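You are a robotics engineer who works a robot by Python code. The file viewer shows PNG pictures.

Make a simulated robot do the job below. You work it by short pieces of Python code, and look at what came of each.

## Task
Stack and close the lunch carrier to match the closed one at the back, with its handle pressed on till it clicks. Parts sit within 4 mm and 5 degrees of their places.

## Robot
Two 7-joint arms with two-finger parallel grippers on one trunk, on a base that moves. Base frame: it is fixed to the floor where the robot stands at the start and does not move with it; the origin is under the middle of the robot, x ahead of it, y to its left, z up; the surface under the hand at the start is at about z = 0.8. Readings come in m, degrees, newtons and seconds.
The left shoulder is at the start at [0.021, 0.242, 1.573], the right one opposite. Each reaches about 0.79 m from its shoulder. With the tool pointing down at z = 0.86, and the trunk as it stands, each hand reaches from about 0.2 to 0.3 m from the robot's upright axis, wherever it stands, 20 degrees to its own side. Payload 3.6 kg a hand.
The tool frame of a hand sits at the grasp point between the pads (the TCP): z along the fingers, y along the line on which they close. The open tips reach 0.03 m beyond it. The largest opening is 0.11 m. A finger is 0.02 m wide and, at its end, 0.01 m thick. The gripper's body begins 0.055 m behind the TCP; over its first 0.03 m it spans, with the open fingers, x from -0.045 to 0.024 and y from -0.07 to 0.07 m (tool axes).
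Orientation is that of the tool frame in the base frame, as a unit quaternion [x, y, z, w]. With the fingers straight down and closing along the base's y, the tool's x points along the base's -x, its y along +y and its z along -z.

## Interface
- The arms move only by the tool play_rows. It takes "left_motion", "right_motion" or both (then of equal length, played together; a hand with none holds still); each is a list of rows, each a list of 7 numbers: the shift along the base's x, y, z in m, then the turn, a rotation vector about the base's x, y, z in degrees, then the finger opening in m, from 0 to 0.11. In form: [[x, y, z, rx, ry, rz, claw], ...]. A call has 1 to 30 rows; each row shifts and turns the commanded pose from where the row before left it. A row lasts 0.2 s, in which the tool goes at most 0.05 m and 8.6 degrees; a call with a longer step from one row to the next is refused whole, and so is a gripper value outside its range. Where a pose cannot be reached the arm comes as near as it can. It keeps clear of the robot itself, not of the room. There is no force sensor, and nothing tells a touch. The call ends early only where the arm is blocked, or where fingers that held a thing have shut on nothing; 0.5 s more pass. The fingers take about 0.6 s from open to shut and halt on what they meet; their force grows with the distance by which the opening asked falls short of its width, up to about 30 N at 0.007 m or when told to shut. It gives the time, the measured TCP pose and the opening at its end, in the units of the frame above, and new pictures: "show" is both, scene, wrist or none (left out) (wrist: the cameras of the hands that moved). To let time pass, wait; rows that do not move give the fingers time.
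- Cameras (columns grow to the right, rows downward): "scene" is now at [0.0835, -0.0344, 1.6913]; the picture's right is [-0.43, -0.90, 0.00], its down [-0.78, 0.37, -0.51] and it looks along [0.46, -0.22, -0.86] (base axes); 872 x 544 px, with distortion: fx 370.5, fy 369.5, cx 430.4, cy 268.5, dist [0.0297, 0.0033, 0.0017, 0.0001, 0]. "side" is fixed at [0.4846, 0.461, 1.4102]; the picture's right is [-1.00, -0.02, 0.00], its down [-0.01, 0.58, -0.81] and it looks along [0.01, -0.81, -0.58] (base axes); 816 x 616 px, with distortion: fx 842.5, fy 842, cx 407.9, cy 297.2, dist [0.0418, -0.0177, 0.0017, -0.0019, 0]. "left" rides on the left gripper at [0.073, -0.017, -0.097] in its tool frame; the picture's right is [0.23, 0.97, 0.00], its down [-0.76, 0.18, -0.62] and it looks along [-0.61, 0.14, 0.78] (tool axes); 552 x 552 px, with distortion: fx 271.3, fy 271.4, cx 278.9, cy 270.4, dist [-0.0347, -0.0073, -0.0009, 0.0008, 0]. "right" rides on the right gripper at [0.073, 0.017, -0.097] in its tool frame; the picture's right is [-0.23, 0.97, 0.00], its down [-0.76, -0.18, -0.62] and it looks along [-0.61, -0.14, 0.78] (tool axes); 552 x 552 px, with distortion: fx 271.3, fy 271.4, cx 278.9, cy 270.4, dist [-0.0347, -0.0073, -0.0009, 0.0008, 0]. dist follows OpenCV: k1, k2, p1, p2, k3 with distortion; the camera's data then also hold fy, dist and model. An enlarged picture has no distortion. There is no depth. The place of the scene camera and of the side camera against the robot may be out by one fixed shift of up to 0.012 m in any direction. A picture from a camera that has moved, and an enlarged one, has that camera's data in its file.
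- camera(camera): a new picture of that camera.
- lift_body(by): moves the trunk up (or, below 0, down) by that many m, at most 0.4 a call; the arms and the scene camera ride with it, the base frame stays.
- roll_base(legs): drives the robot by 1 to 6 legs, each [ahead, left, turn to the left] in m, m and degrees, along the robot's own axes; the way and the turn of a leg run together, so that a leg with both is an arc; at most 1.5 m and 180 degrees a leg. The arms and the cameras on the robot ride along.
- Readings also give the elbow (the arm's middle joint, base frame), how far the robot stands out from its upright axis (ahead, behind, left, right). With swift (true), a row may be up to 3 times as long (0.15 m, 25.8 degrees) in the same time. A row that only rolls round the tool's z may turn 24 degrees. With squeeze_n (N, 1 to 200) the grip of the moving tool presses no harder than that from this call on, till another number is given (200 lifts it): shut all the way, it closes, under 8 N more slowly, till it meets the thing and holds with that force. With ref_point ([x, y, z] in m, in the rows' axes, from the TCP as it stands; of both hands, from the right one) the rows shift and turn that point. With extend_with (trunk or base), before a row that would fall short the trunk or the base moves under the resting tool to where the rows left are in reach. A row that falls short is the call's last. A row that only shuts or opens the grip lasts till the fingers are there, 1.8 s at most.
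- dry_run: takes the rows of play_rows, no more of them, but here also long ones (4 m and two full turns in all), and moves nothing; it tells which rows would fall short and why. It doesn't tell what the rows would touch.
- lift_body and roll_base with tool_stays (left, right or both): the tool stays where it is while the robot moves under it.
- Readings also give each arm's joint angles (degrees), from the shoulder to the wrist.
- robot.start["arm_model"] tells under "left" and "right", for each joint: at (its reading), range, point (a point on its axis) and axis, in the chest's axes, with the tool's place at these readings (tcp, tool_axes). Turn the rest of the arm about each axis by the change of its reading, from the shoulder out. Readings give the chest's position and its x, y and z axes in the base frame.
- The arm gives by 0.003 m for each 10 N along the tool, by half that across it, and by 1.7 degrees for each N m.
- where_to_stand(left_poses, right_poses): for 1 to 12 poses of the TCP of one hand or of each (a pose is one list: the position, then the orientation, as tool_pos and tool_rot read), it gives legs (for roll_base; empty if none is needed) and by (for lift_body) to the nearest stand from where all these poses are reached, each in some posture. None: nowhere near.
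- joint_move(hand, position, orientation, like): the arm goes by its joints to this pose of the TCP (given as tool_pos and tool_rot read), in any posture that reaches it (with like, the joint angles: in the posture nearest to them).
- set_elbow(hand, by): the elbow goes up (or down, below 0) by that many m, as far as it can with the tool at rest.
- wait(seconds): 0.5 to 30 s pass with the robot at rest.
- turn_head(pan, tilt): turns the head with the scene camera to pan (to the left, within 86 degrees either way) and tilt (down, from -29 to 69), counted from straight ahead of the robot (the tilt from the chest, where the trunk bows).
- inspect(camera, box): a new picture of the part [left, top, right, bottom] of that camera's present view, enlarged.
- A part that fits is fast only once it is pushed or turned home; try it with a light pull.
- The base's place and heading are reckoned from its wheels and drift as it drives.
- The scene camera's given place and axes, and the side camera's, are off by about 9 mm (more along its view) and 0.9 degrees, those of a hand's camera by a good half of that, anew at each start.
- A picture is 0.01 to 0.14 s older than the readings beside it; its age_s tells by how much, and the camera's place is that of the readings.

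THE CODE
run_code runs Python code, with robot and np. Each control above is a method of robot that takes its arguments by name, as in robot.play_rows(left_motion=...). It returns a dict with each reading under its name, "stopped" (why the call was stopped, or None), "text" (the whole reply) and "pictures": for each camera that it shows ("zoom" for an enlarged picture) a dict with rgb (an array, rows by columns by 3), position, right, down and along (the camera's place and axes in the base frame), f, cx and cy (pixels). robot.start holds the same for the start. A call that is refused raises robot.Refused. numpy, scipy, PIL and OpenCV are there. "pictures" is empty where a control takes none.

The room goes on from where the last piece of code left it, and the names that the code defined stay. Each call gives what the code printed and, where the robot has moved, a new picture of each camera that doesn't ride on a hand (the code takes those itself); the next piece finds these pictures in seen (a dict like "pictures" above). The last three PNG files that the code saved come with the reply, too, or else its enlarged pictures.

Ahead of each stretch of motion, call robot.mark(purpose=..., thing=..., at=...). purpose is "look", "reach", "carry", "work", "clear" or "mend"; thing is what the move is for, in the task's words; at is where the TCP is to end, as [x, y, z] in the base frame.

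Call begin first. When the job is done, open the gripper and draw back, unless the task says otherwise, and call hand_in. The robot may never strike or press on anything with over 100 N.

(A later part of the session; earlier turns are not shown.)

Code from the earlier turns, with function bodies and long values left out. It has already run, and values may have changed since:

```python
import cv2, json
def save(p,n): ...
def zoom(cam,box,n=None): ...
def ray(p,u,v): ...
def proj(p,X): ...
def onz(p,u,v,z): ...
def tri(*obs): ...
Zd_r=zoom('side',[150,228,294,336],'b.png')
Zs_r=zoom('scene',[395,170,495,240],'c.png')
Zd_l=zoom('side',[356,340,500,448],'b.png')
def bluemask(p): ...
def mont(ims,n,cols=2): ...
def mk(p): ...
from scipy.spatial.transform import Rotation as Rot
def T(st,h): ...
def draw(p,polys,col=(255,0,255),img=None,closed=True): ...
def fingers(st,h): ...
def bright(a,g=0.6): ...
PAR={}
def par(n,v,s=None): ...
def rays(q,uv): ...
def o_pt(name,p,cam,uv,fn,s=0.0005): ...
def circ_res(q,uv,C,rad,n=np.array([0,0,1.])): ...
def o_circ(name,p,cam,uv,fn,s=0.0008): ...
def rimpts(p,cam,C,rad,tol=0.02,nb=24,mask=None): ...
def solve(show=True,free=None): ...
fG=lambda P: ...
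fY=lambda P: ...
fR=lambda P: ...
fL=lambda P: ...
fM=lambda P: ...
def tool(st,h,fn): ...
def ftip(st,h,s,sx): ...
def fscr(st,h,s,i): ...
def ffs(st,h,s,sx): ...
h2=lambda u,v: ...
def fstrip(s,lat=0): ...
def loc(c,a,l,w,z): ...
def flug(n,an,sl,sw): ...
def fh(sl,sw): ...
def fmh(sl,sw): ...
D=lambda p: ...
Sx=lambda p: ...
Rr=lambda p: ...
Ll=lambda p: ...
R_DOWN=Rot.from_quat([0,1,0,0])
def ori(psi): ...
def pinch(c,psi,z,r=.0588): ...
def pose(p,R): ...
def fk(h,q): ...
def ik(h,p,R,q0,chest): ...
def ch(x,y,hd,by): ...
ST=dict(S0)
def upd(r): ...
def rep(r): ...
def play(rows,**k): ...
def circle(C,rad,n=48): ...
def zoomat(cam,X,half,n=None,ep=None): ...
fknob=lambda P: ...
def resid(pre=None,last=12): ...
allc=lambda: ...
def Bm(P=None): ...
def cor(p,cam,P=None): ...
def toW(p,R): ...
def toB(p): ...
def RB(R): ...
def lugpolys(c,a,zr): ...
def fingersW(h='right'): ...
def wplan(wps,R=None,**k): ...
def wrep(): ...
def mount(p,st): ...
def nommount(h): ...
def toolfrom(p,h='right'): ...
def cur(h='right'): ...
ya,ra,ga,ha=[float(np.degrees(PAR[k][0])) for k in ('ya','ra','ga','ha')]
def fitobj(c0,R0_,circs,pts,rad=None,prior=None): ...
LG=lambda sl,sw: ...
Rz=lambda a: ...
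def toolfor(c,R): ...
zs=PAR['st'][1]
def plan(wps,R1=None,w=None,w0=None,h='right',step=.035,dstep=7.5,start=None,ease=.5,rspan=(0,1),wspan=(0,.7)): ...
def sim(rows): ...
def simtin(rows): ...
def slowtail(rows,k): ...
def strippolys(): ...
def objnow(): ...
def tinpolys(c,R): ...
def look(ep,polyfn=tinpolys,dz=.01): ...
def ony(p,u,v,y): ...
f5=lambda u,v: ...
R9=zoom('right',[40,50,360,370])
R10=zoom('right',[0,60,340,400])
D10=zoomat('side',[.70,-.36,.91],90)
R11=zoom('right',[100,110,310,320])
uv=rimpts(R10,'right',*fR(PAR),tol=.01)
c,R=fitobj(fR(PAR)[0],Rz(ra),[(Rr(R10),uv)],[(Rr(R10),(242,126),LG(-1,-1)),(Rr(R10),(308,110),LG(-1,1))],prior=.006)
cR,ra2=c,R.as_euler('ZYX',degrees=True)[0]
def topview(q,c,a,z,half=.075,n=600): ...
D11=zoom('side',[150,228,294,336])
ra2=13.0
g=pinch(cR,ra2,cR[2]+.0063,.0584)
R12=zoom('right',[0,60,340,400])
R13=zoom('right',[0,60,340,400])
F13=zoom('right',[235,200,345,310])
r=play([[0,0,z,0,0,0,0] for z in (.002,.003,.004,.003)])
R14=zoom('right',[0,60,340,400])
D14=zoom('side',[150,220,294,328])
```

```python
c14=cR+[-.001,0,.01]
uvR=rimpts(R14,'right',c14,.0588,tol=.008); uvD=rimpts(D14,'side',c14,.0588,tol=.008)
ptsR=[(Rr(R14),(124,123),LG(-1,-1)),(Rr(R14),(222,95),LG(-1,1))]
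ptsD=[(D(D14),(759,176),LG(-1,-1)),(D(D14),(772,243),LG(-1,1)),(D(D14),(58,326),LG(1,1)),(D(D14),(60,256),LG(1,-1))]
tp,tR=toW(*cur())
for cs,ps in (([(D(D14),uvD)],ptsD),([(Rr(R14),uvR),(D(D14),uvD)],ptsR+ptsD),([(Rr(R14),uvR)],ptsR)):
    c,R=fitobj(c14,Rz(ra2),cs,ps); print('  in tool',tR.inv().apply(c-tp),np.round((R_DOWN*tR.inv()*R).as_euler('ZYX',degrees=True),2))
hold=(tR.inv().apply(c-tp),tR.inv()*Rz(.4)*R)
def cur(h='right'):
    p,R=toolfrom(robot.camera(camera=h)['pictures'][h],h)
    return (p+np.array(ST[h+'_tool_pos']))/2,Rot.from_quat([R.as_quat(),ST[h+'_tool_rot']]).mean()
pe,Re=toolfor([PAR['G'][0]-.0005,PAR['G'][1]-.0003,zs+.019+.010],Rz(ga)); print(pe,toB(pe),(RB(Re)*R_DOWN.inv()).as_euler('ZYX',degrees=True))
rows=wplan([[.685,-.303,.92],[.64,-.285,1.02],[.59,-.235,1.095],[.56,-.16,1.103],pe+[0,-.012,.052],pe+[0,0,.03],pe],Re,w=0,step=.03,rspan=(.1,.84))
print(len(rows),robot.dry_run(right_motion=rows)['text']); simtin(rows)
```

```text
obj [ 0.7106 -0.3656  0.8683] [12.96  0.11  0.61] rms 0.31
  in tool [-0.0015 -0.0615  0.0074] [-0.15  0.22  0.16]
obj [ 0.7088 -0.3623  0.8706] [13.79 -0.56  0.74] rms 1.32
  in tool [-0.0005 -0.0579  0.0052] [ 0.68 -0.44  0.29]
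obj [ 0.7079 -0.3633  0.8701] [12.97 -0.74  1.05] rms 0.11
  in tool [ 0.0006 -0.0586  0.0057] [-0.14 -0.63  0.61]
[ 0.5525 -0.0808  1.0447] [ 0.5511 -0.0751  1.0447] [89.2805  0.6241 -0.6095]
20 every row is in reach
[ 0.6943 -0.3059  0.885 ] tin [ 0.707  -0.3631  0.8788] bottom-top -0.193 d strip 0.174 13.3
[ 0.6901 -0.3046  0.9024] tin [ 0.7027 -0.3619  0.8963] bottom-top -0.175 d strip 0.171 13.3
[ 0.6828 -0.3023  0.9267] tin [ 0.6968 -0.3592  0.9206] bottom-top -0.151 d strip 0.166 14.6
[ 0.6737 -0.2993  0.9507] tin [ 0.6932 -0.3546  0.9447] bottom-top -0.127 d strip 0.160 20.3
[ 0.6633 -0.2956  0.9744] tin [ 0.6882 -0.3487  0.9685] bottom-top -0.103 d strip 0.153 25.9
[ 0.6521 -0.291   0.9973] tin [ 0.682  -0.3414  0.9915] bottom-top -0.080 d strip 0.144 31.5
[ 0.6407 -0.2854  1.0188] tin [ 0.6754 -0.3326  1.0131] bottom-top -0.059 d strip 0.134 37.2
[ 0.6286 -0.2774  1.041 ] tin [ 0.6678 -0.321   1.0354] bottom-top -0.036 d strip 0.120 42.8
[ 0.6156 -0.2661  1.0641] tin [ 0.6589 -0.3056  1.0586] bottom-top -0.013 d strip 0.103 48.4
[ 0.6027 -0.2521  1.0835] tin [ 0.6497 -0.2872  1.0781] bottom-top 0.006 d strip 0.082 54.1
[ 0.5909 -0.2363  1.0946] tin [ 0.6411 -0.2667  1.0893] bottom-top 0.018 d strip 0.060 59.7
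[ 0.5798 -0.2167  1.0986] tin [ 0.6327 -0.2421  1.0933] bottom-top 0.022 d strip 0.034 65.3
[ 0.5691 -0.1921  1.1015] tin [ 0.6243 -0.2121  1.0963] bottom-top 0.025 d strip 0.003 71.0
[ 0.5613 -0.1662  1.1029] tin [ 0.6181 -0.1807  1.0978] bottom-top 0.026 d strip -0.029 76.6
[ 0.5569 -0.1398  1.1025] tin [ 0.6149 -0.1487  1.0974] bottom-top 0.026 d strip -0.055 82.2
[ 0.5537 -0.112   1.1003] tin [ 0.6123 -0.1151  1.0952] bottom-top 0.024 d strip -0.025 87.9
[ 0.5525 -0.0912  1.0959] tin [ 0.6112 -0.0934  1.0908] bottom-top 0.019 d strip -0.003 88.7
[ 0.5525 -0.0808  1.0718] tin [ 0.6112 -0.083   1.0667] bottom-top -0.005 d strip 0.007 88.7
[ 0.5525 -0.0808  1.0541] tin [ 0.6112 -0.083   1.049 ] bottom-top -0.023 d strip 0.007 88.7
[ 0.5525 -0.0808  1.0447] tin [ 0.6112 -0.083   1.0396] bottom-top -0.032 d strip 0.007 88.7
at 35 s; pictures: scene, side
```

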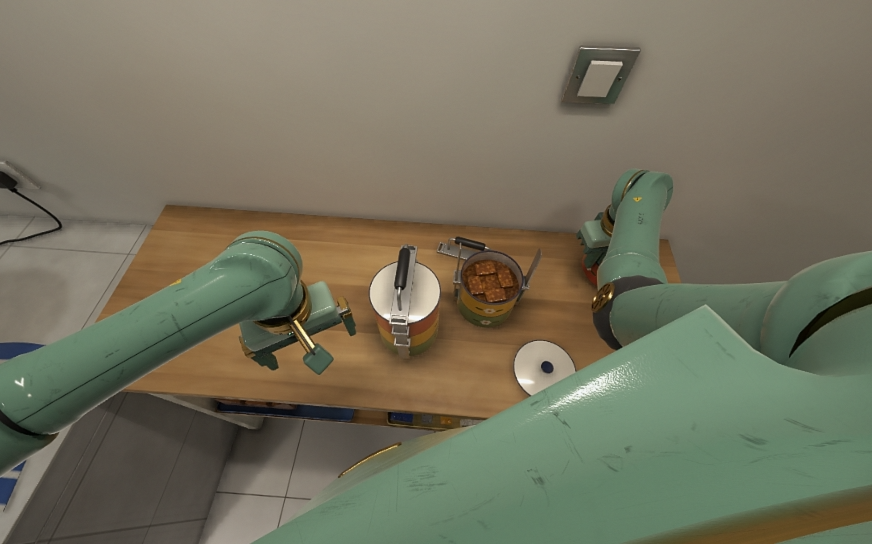

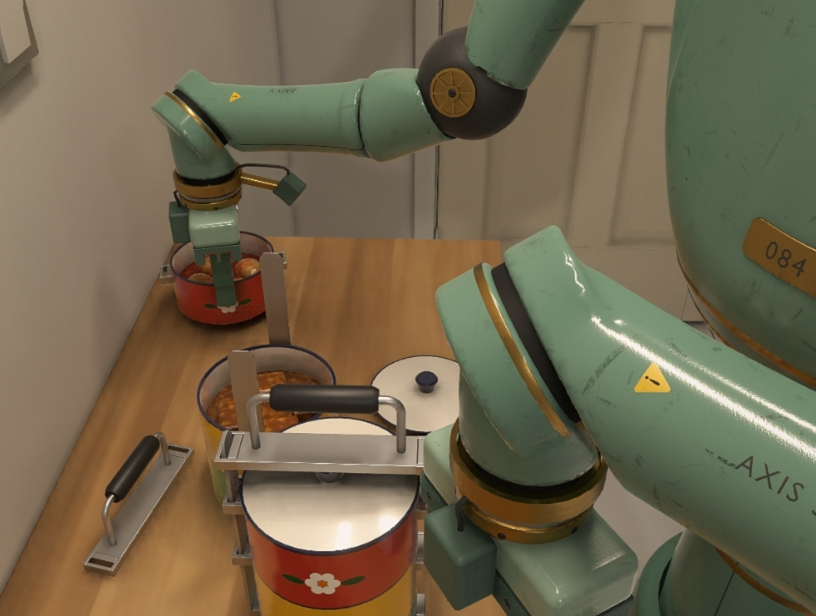

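```python
hold=(np.array([.0005,-.0588,.0065]),R_DOWN.inv()*Rot.from_euler('ZYX',[.15,-.1,.3],degrees=True))
pe,Re=toolfor([PAR['G'][0]-.0005,PAR['G'][1]-.0005,zs+.019+.010],Rz(ga))
rows=wplan([[.685,-.303,.92],[.64,-.285,1.02],[.59,-.235,1.095],[.56,-.16,1.103],pe+[0,-.012,.054],pe+[0,0,.036],pe],Re,w=0,step=.027,rspan=(.1,.84))
r=play(slowtail(rows,4)); wrep()
V15=look('15')
```

```text
stopped None t 40.6 R [0.5521, -0.0752, 1.0451] ypr [89.51  0.56 -0.57] w 0.0042 q [1.9, 26.1, -12.4, 122.5, 143.4, 152.9, 82.4] chest [0.1533, 0.0023, 1.4219]
world [ 0.5535 -0.0806  1.0451] [88.65  0.53 -0.52]
held [ 0.6123 -0.0826  1.0391] [88.8   0.43 -0.22] G [ 0.6117 -0.0827] 88.73
at 41 s; pictures: scene, side, a.png, b.png
```

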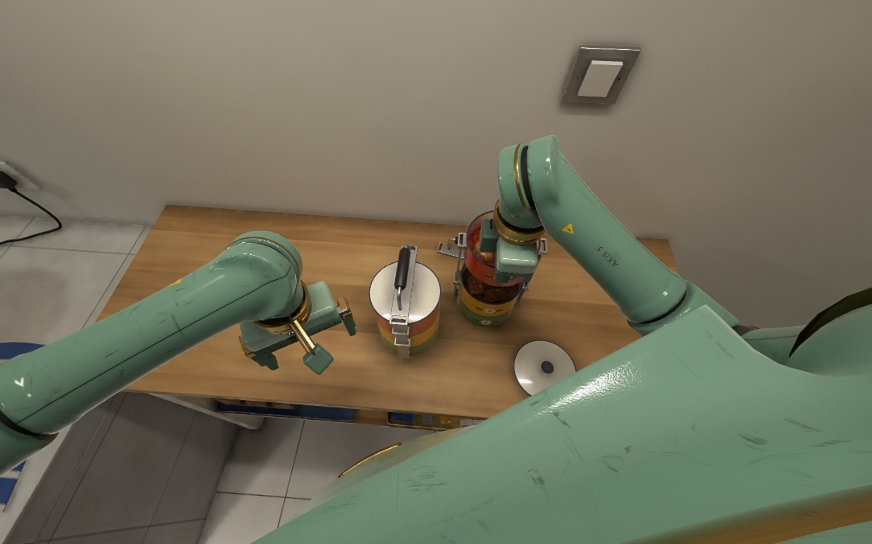

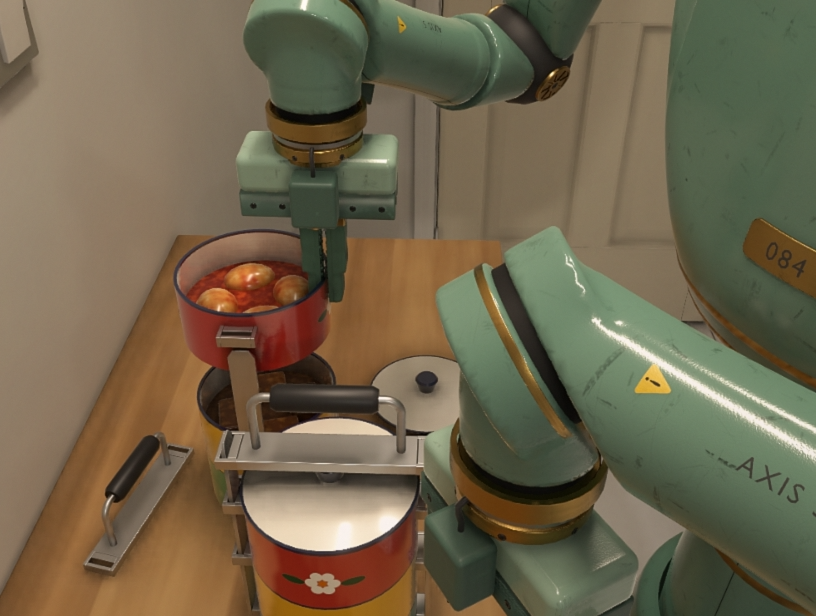

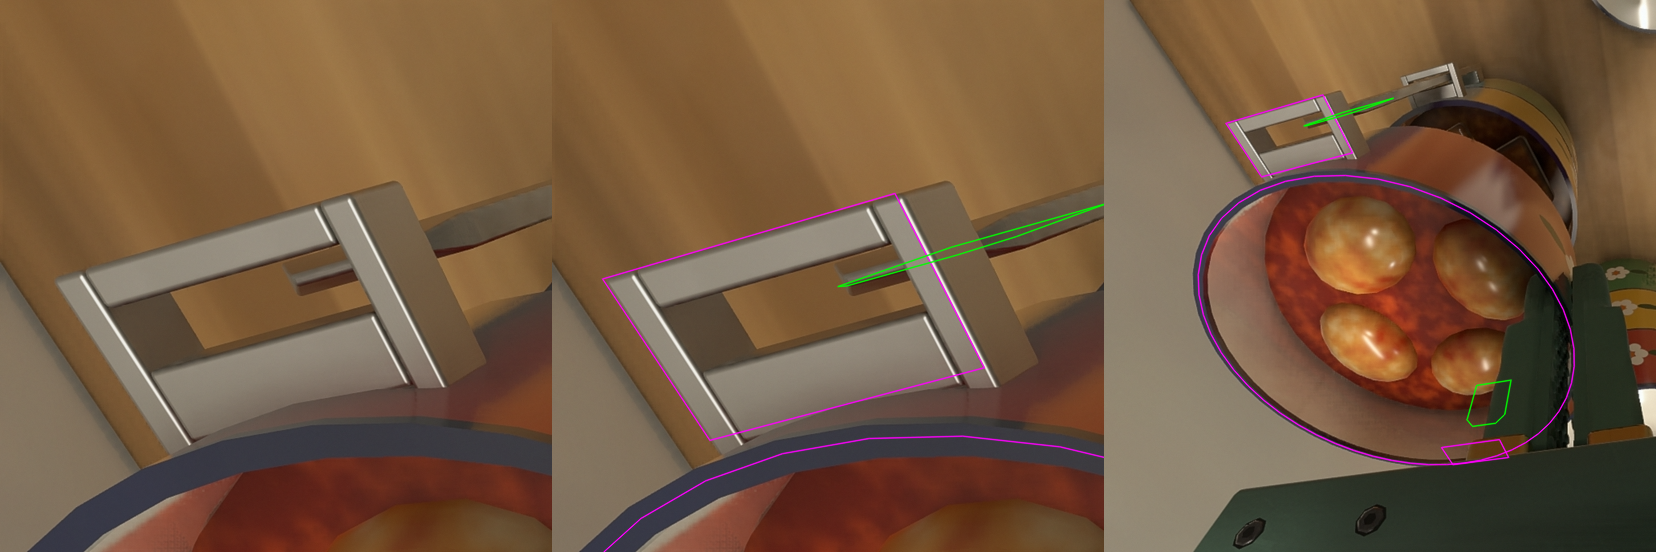

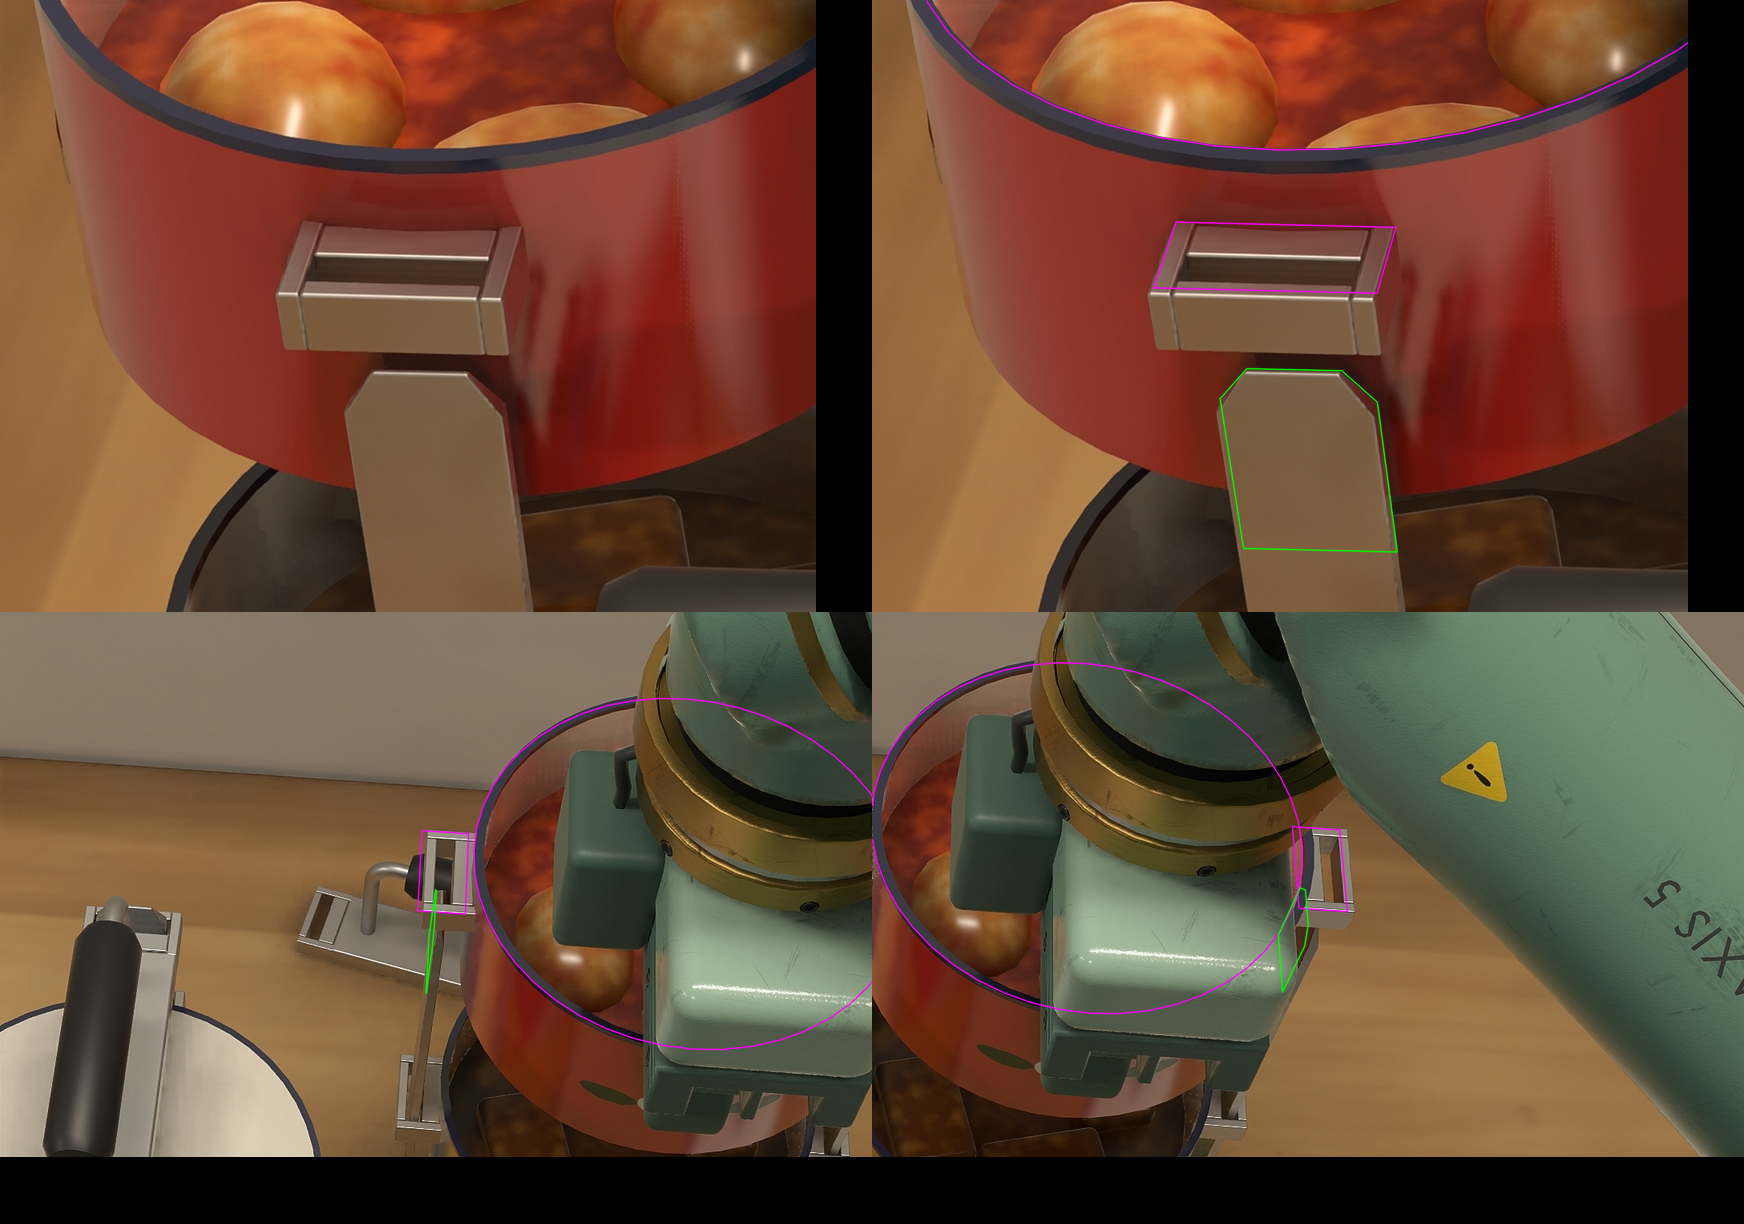

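```python
c,R=objnow(); zl=c[2]+PAR['lug'][2]+.0005
q=Rr(V15['rm']); sl=np.array([onz(q,*uv,zl) for uv in [(108,309),(336,242),(374,313),(152,375)]]).mean(0); st_=onz(q,293,279,zs); print(sl,st_-[.0058,0,0])
dx=float(np.clip((st_[0]-.0058-sl[0]-.0009)/2,-.0015,.001)); dy=float(np.clip(st_[1]-sl[1],-.001,.001)); print(dx,dy)
r=play([[dx,dy,-.003,0,0,0,0],[0,0,-.004,0,0,0,0],[0,0,-.004,0,0,0,0],[0,0,-.004,0,0,0,0],[0,0,-.003,0,0,0,0]]); wrep()
V16=look('16',dz=0)
```

```text
[ 0.6106 -0.1502  1.0287] [ 0.6102 -0.151   1.0106]
-0.0006566738265901757 -0.0008070433364821272
stopped None t 42.0 R [0.5519, -0.0764, 1.027] ypr [89.51  0.56 -0.57] w 0.0042 q [-0.1, 23.4, -11.1, 120.2, 144.3, 147.3, 83.6] chest [0.1532, 0.0024, 1.4222]
world [ 0.5522 -0.0821  1.0267] [88.69  0.55 -0.5 ]
held [ 0.6111 -0.084   1.0207] [88.84  0.45 -0.2 ] G [ 0.6117 -0.0827] 88.73
at 42 s; pictures: scene, side, a.png, b.png
```

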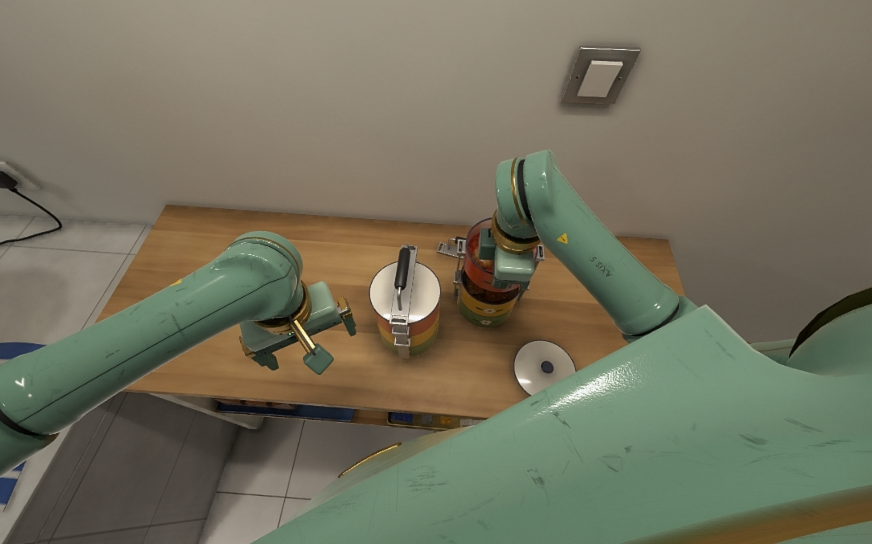

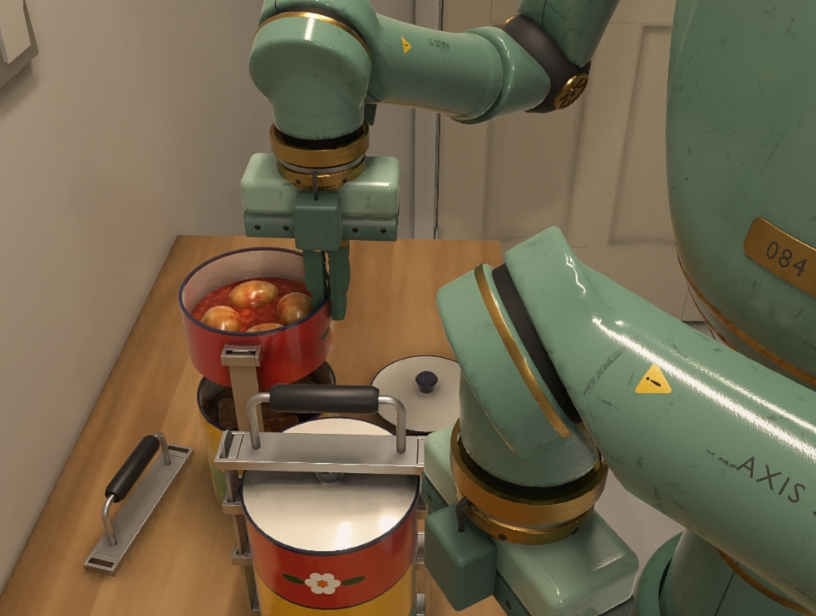

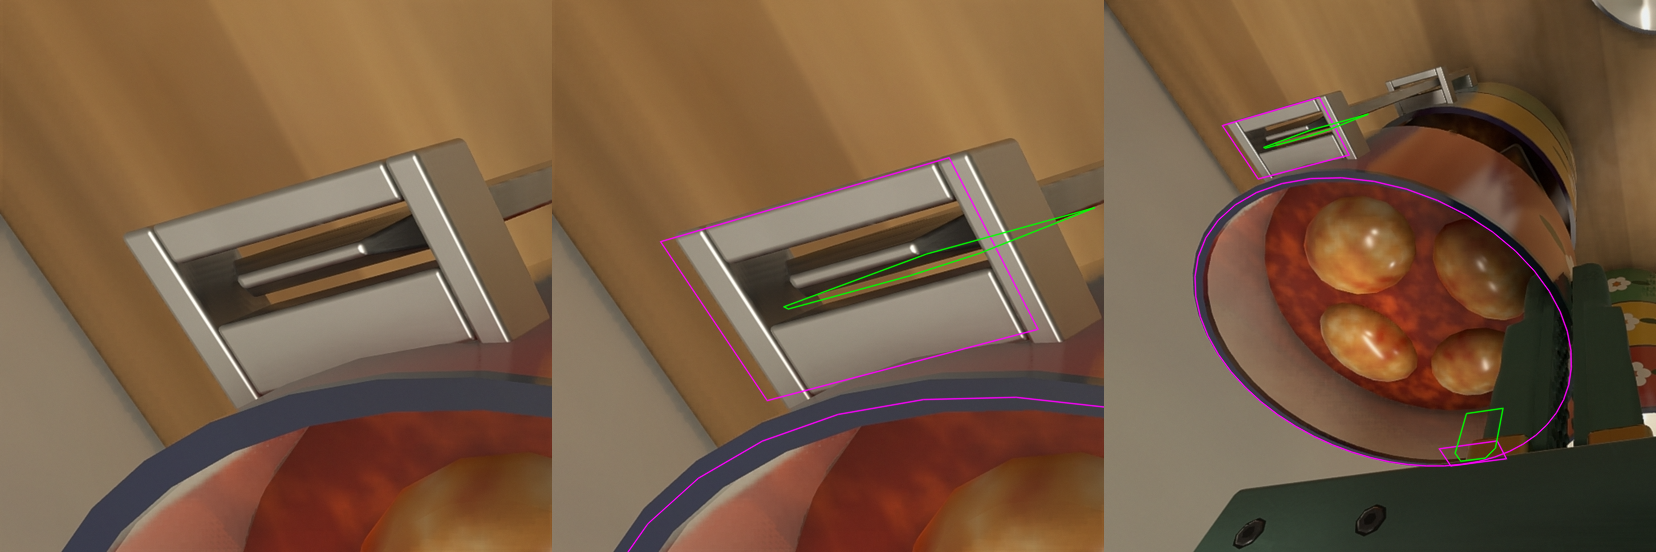

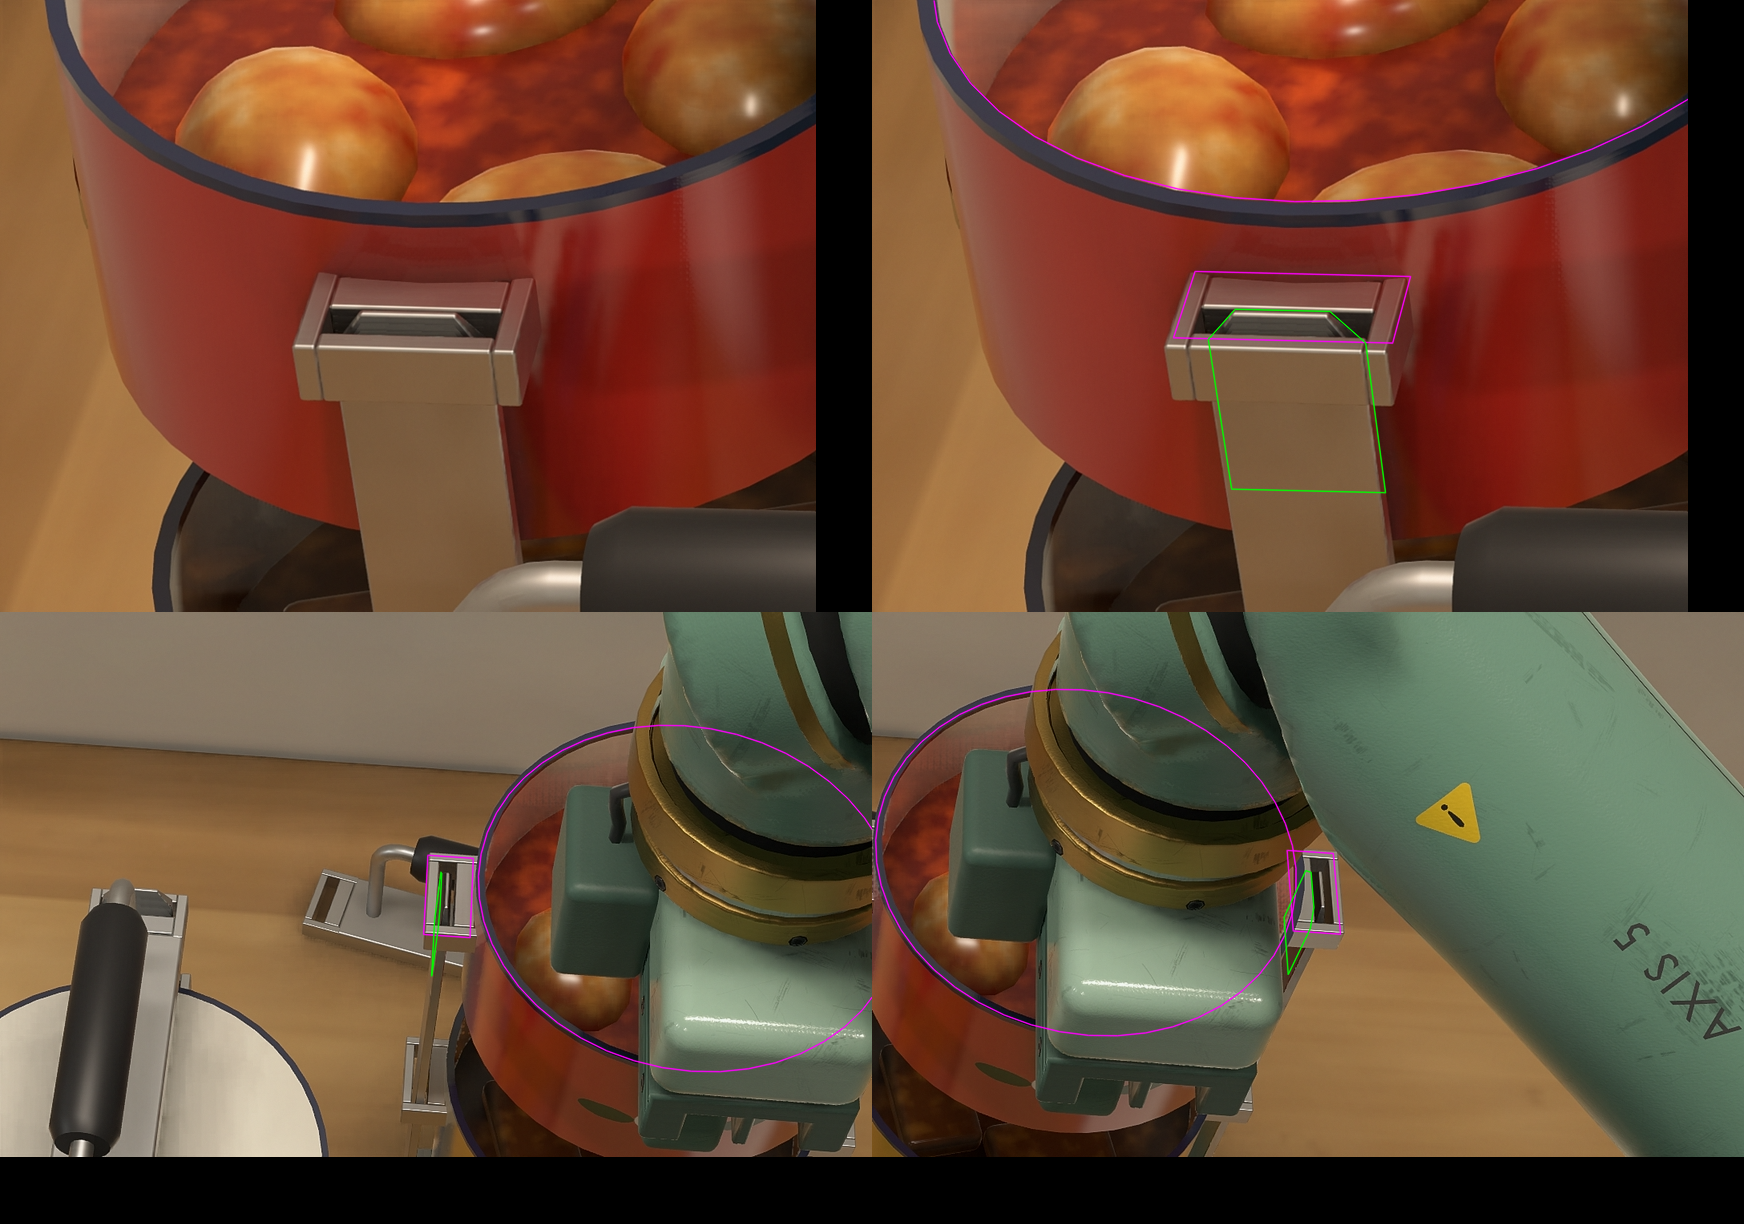

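```python
p,R=toW(*cur())
r=play(wplan([p+[0,0,-.0515]],w=0,step=.009)); wrep(); c,R=objnow(); print(c,R.as_euler('ZYX',degrees=True))
S17=zoomat('scene',[*PAR['G'],.93],90,ep='17'); R17=zoom('right',[0,60,340,400]); R17['ep']='17'
mont([R17['rgb'],S17['rgb']],'a.png')
```

```text
stopped None t 44.2 R [0.5507, -0.0769, 0.9762] ypr [89.35  0.32 -0.65] w 0.0042 q [-4.2, 14.8, -6.2, 112.7, 145.3, 132.5, 83.8] chest [0.153, 0.0024, 1.4224]
world [ 0.5521 -0.0825  0.9765] [88.58  0.26 -0.62]
[ 0.6109 -0.0844  0.9707] [88.7292  0.1599 -0.3206]
at 44 s; pictures: scene, side, a.png
```

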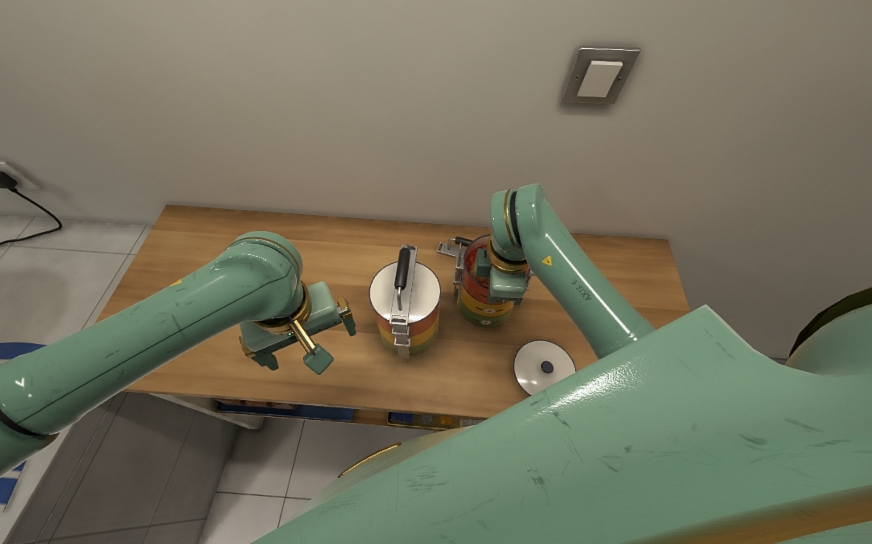

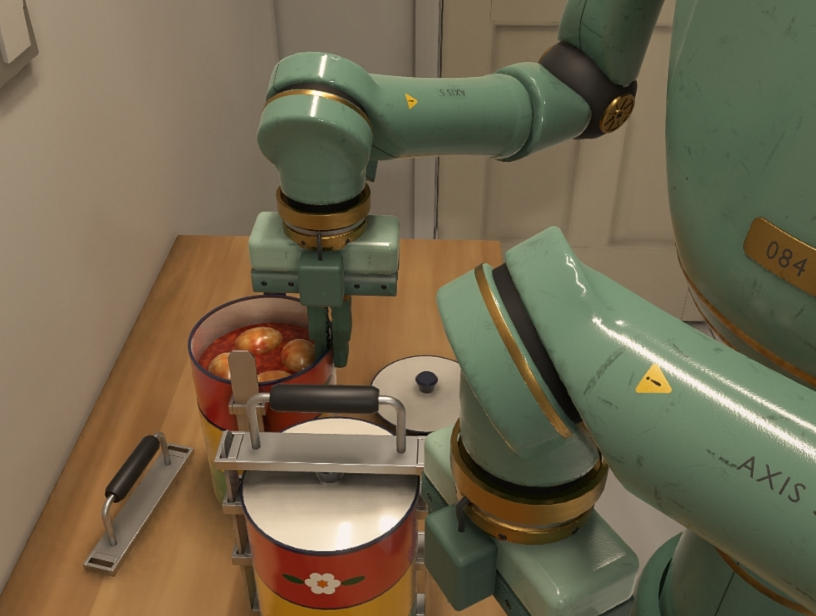

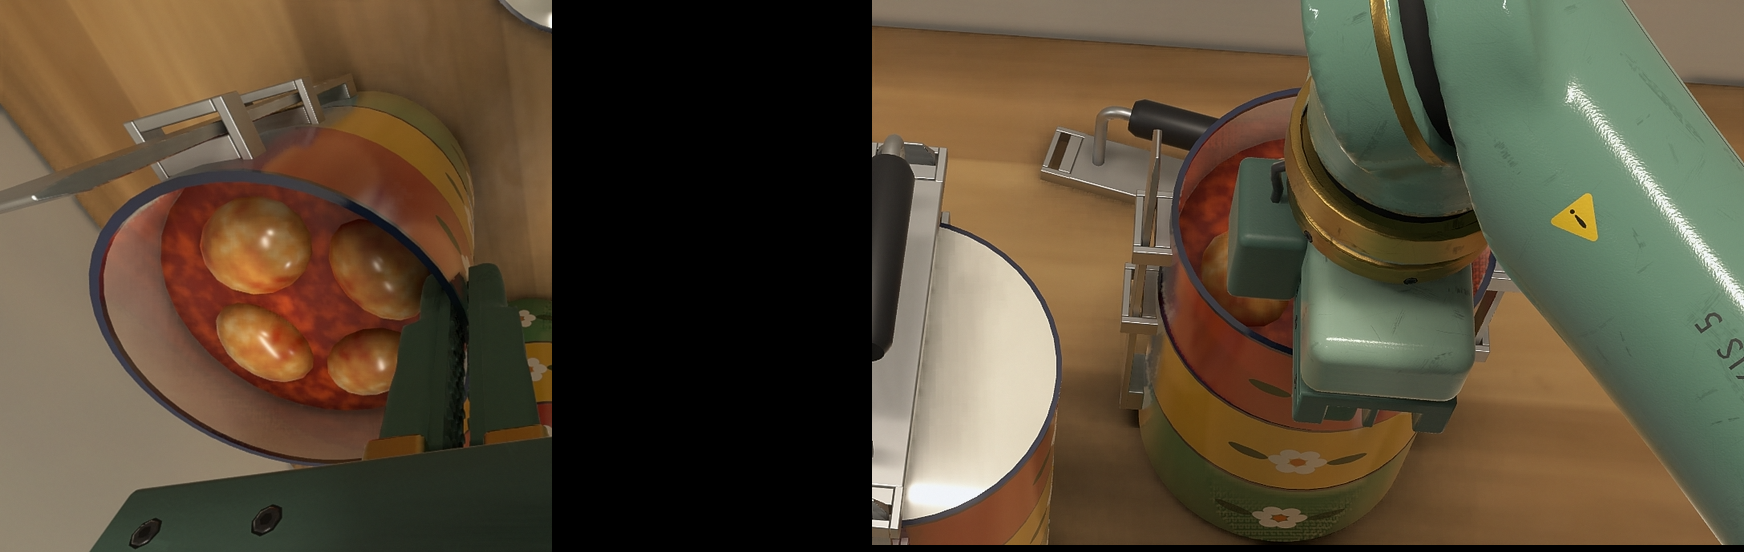

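```python
p,R=toW(*cur())
robot.mark(purpose='clear',thing='red tin of the lunch carrier',at=[float(x) for x in toB(p+[0,0,.035])])
r=play([[0,0,0,0,0,0,.015]])
gl=np.array([*PAR['Ld'],PAR['zk'][0]+.0175]); print(gl, 'knob base z',ony(D(Zd_l),399,302,PAR['Ld'][1]+.009), 'ring z',ony(D(Zd_l),399,264,PAR['Ld'][1]+.0122))
rows=wplan([p+[0,0,.03],p+[-.02,-.012,.042],[.492,-.15,.98],gl+[.002,.004,.075],gl+[0,0,.03]],ori(80),w=.045,w0=.015,step=.025,rspan=(.2,.9),wspan=(.3,.8))
dr=robot.dry_run(right_motion=rows)['text']; print(len(rows),dr)
if dr.startswith('every'):
    robot.mark(purpose='reach',thing='lid of the lunch carrier',at=[float(x) for x in toB(gl)])
    r=play(rows); wrep()
R18=zoomat('right',fknob(PAR),150,ep='18'); S18=zoomat('scene',[*PAR['G'],.94],90,ep='18'); D18=zoomat('side',[*PAR['G'],.97],110)
top=[circle([*PAR['G'],.9696],.0588)]+strippolys()
mont([draw(Rr(R18),[circle(*fL(PAR)),circle(fknob(PAR),.01)])],'a.png',1)
mont([draw(Sx(S18),top),draw(D(D18),top)],'b.png')
```

```text
stopped None t 44.7 R [0.5517, -0.0768, 0.977] ypr [89.35  0.24 -0.57] w 0.015 q [-4.1, 14.8, -6.1, 112.5, 145.4, 132.5, 83.8] chest [0.1529, 0.0025, 1.4224]
[ 0.4701 -0.1986  0.8437] knob base z [ 0.4701 -0.1896  0.8124] ring z [ 0.4703 -0.1864  0.8246]
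14 every row is in reach
stopped None t 48.0 R [0.4697, -0.1923, 0.8751] ypr [80.76  0.    0.  ] w 0.045 q [-25.4, -1.8, 17.6, 108.5, 155.7, 99.6, 81.5] chest [0.1529, 0.0025, 1.4217]
world [ 0.4692 -0.197   0.8751] [80.06 -0.01  0.05]
at 48 s; pictures: scene, side, a.png, b.png
```

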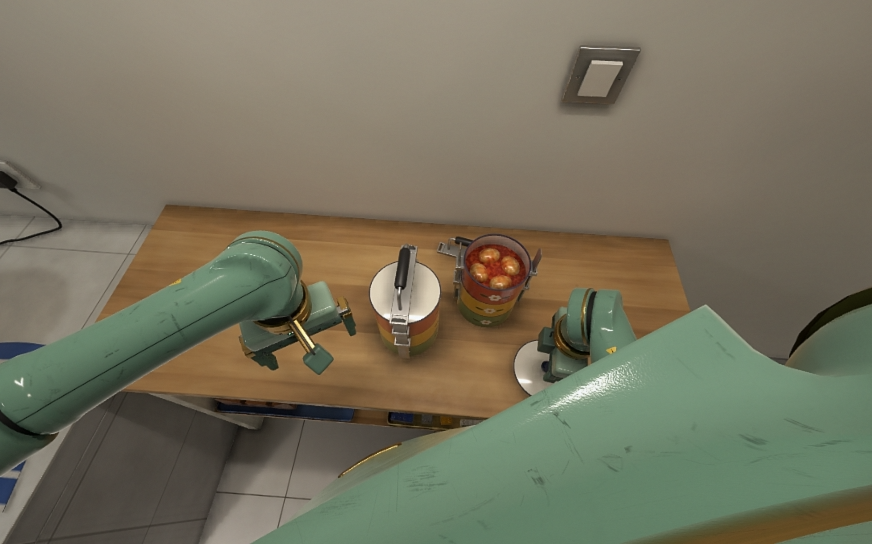

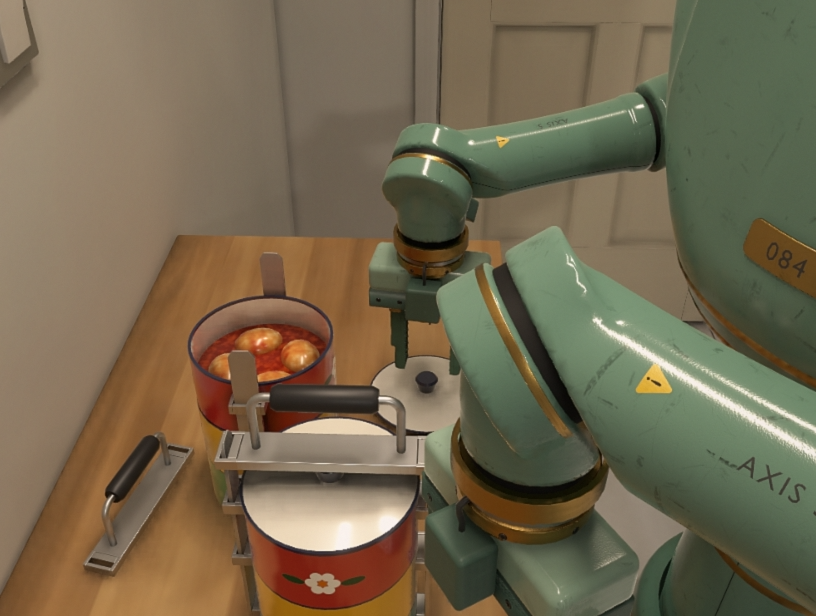

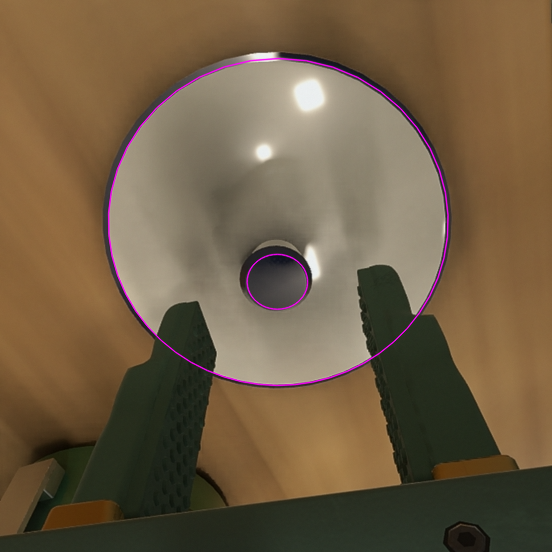

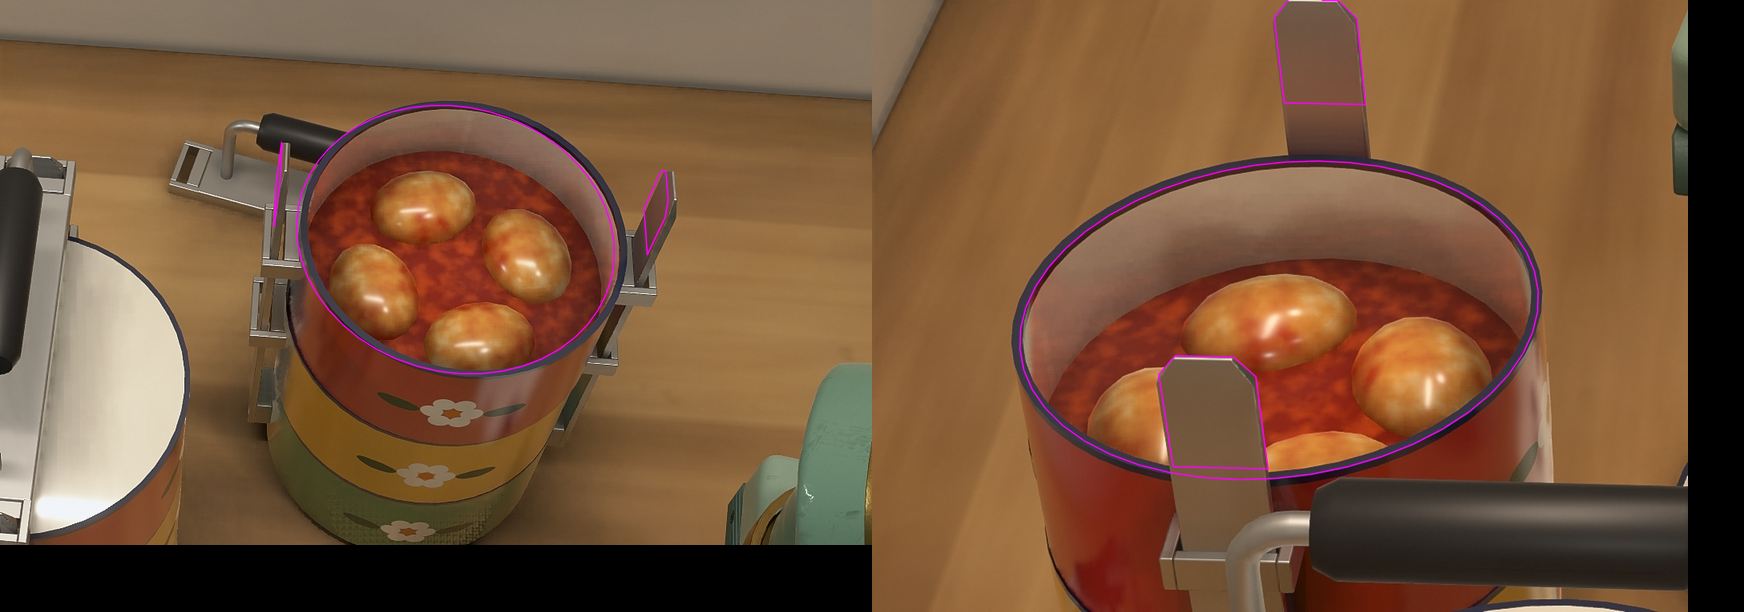

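```python
uv=rimpts(D18,'side',[*PAR['G'],.9696],.0588,tol=.005); uvs=rimpts(S18,'scene',[*PAR['G'],.9696],.0588,tol=.005)
cRed,_=fitobj([*PAR['G'],.9696],Rz(ga),[(D(D18),uv),(Sx(S18),uvs)],[])
gl=np.array([PAR['Ld'][0]+.0003,PAR['Ld'][1]-.0005,.8442])
r=play(wplan([gl],ori(80),w=.036,w0=.045,step=.012)); wrep()
r=play([[0,0,0,0,0,0,0]]*2); wrep()
R19=zoom('right',[130,40,430,340]); R19['ep']='19'
pg,Rg=toW(*cur())
robot.mark(purpose='carry',thing='lid of the lunch carrier',at=[float(x) for x in toB([*PAR['G'],1.009])])
r=play(wplan([pg+[0,0,.02]],w=0,step=.01)); wrep()
R20=zoom('right',[130,40,430,340]); R20['ep']='20'; D20=zoom('side',[356,320,500,428])
mont([draw(Rr(R19),[circle(*fL(PAR))]),R20['rgb']],'a.png'); mont([draw(D(D20),[circle(np.array(fL(PAR)[0])+[0,0,.02],.06)])],'b.png',1)
```

```text
obj [ 0.613  -0.0859  0.9678] [88.73  0.44 -0.31] rms 0.43
stopped None t 49.1 R [0.4714, -0.1952, 0.8436] ypr [80.76  0.    0.  ] w 0.0354 q [-23.0, -3.3, 19.7, 100.8, 157.7, 92.1, 81.6] chest [0.1536, 0.0025, 1.4216]
world [ 0.4705 -0.2003  0.8431] [80.02 -0.04  0.  ]
stopped None t 49.9 R [0.4713, -0.1951, 0.844] ypr [80.76  0.07 -0.09] w 0.0219 q [-23.1, -3.4, 19.7, 101.0, 157.7, 92.2, 81.6] chest [0.1534, 0.0026, 1.4215]
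world [ 0.4704 -0.2002  0.8434] [80.01  0.01 -0.07]
stopped None t 50.9 R [0.4717, -0.1959, 0.8622] ypr [80.76  0.07 -0.09] w 0.0219 q [-24.5, -2.1, 18.5, 105.3, 156.9, 96.4, 81.6] chest [0.1539, 0.0024, 1.422]
world [ 0.4705 -0.2012  0.8625] [80.09  0.01 -0.05]
at 51 s; pictures: scene, side, a.png, b.png
```

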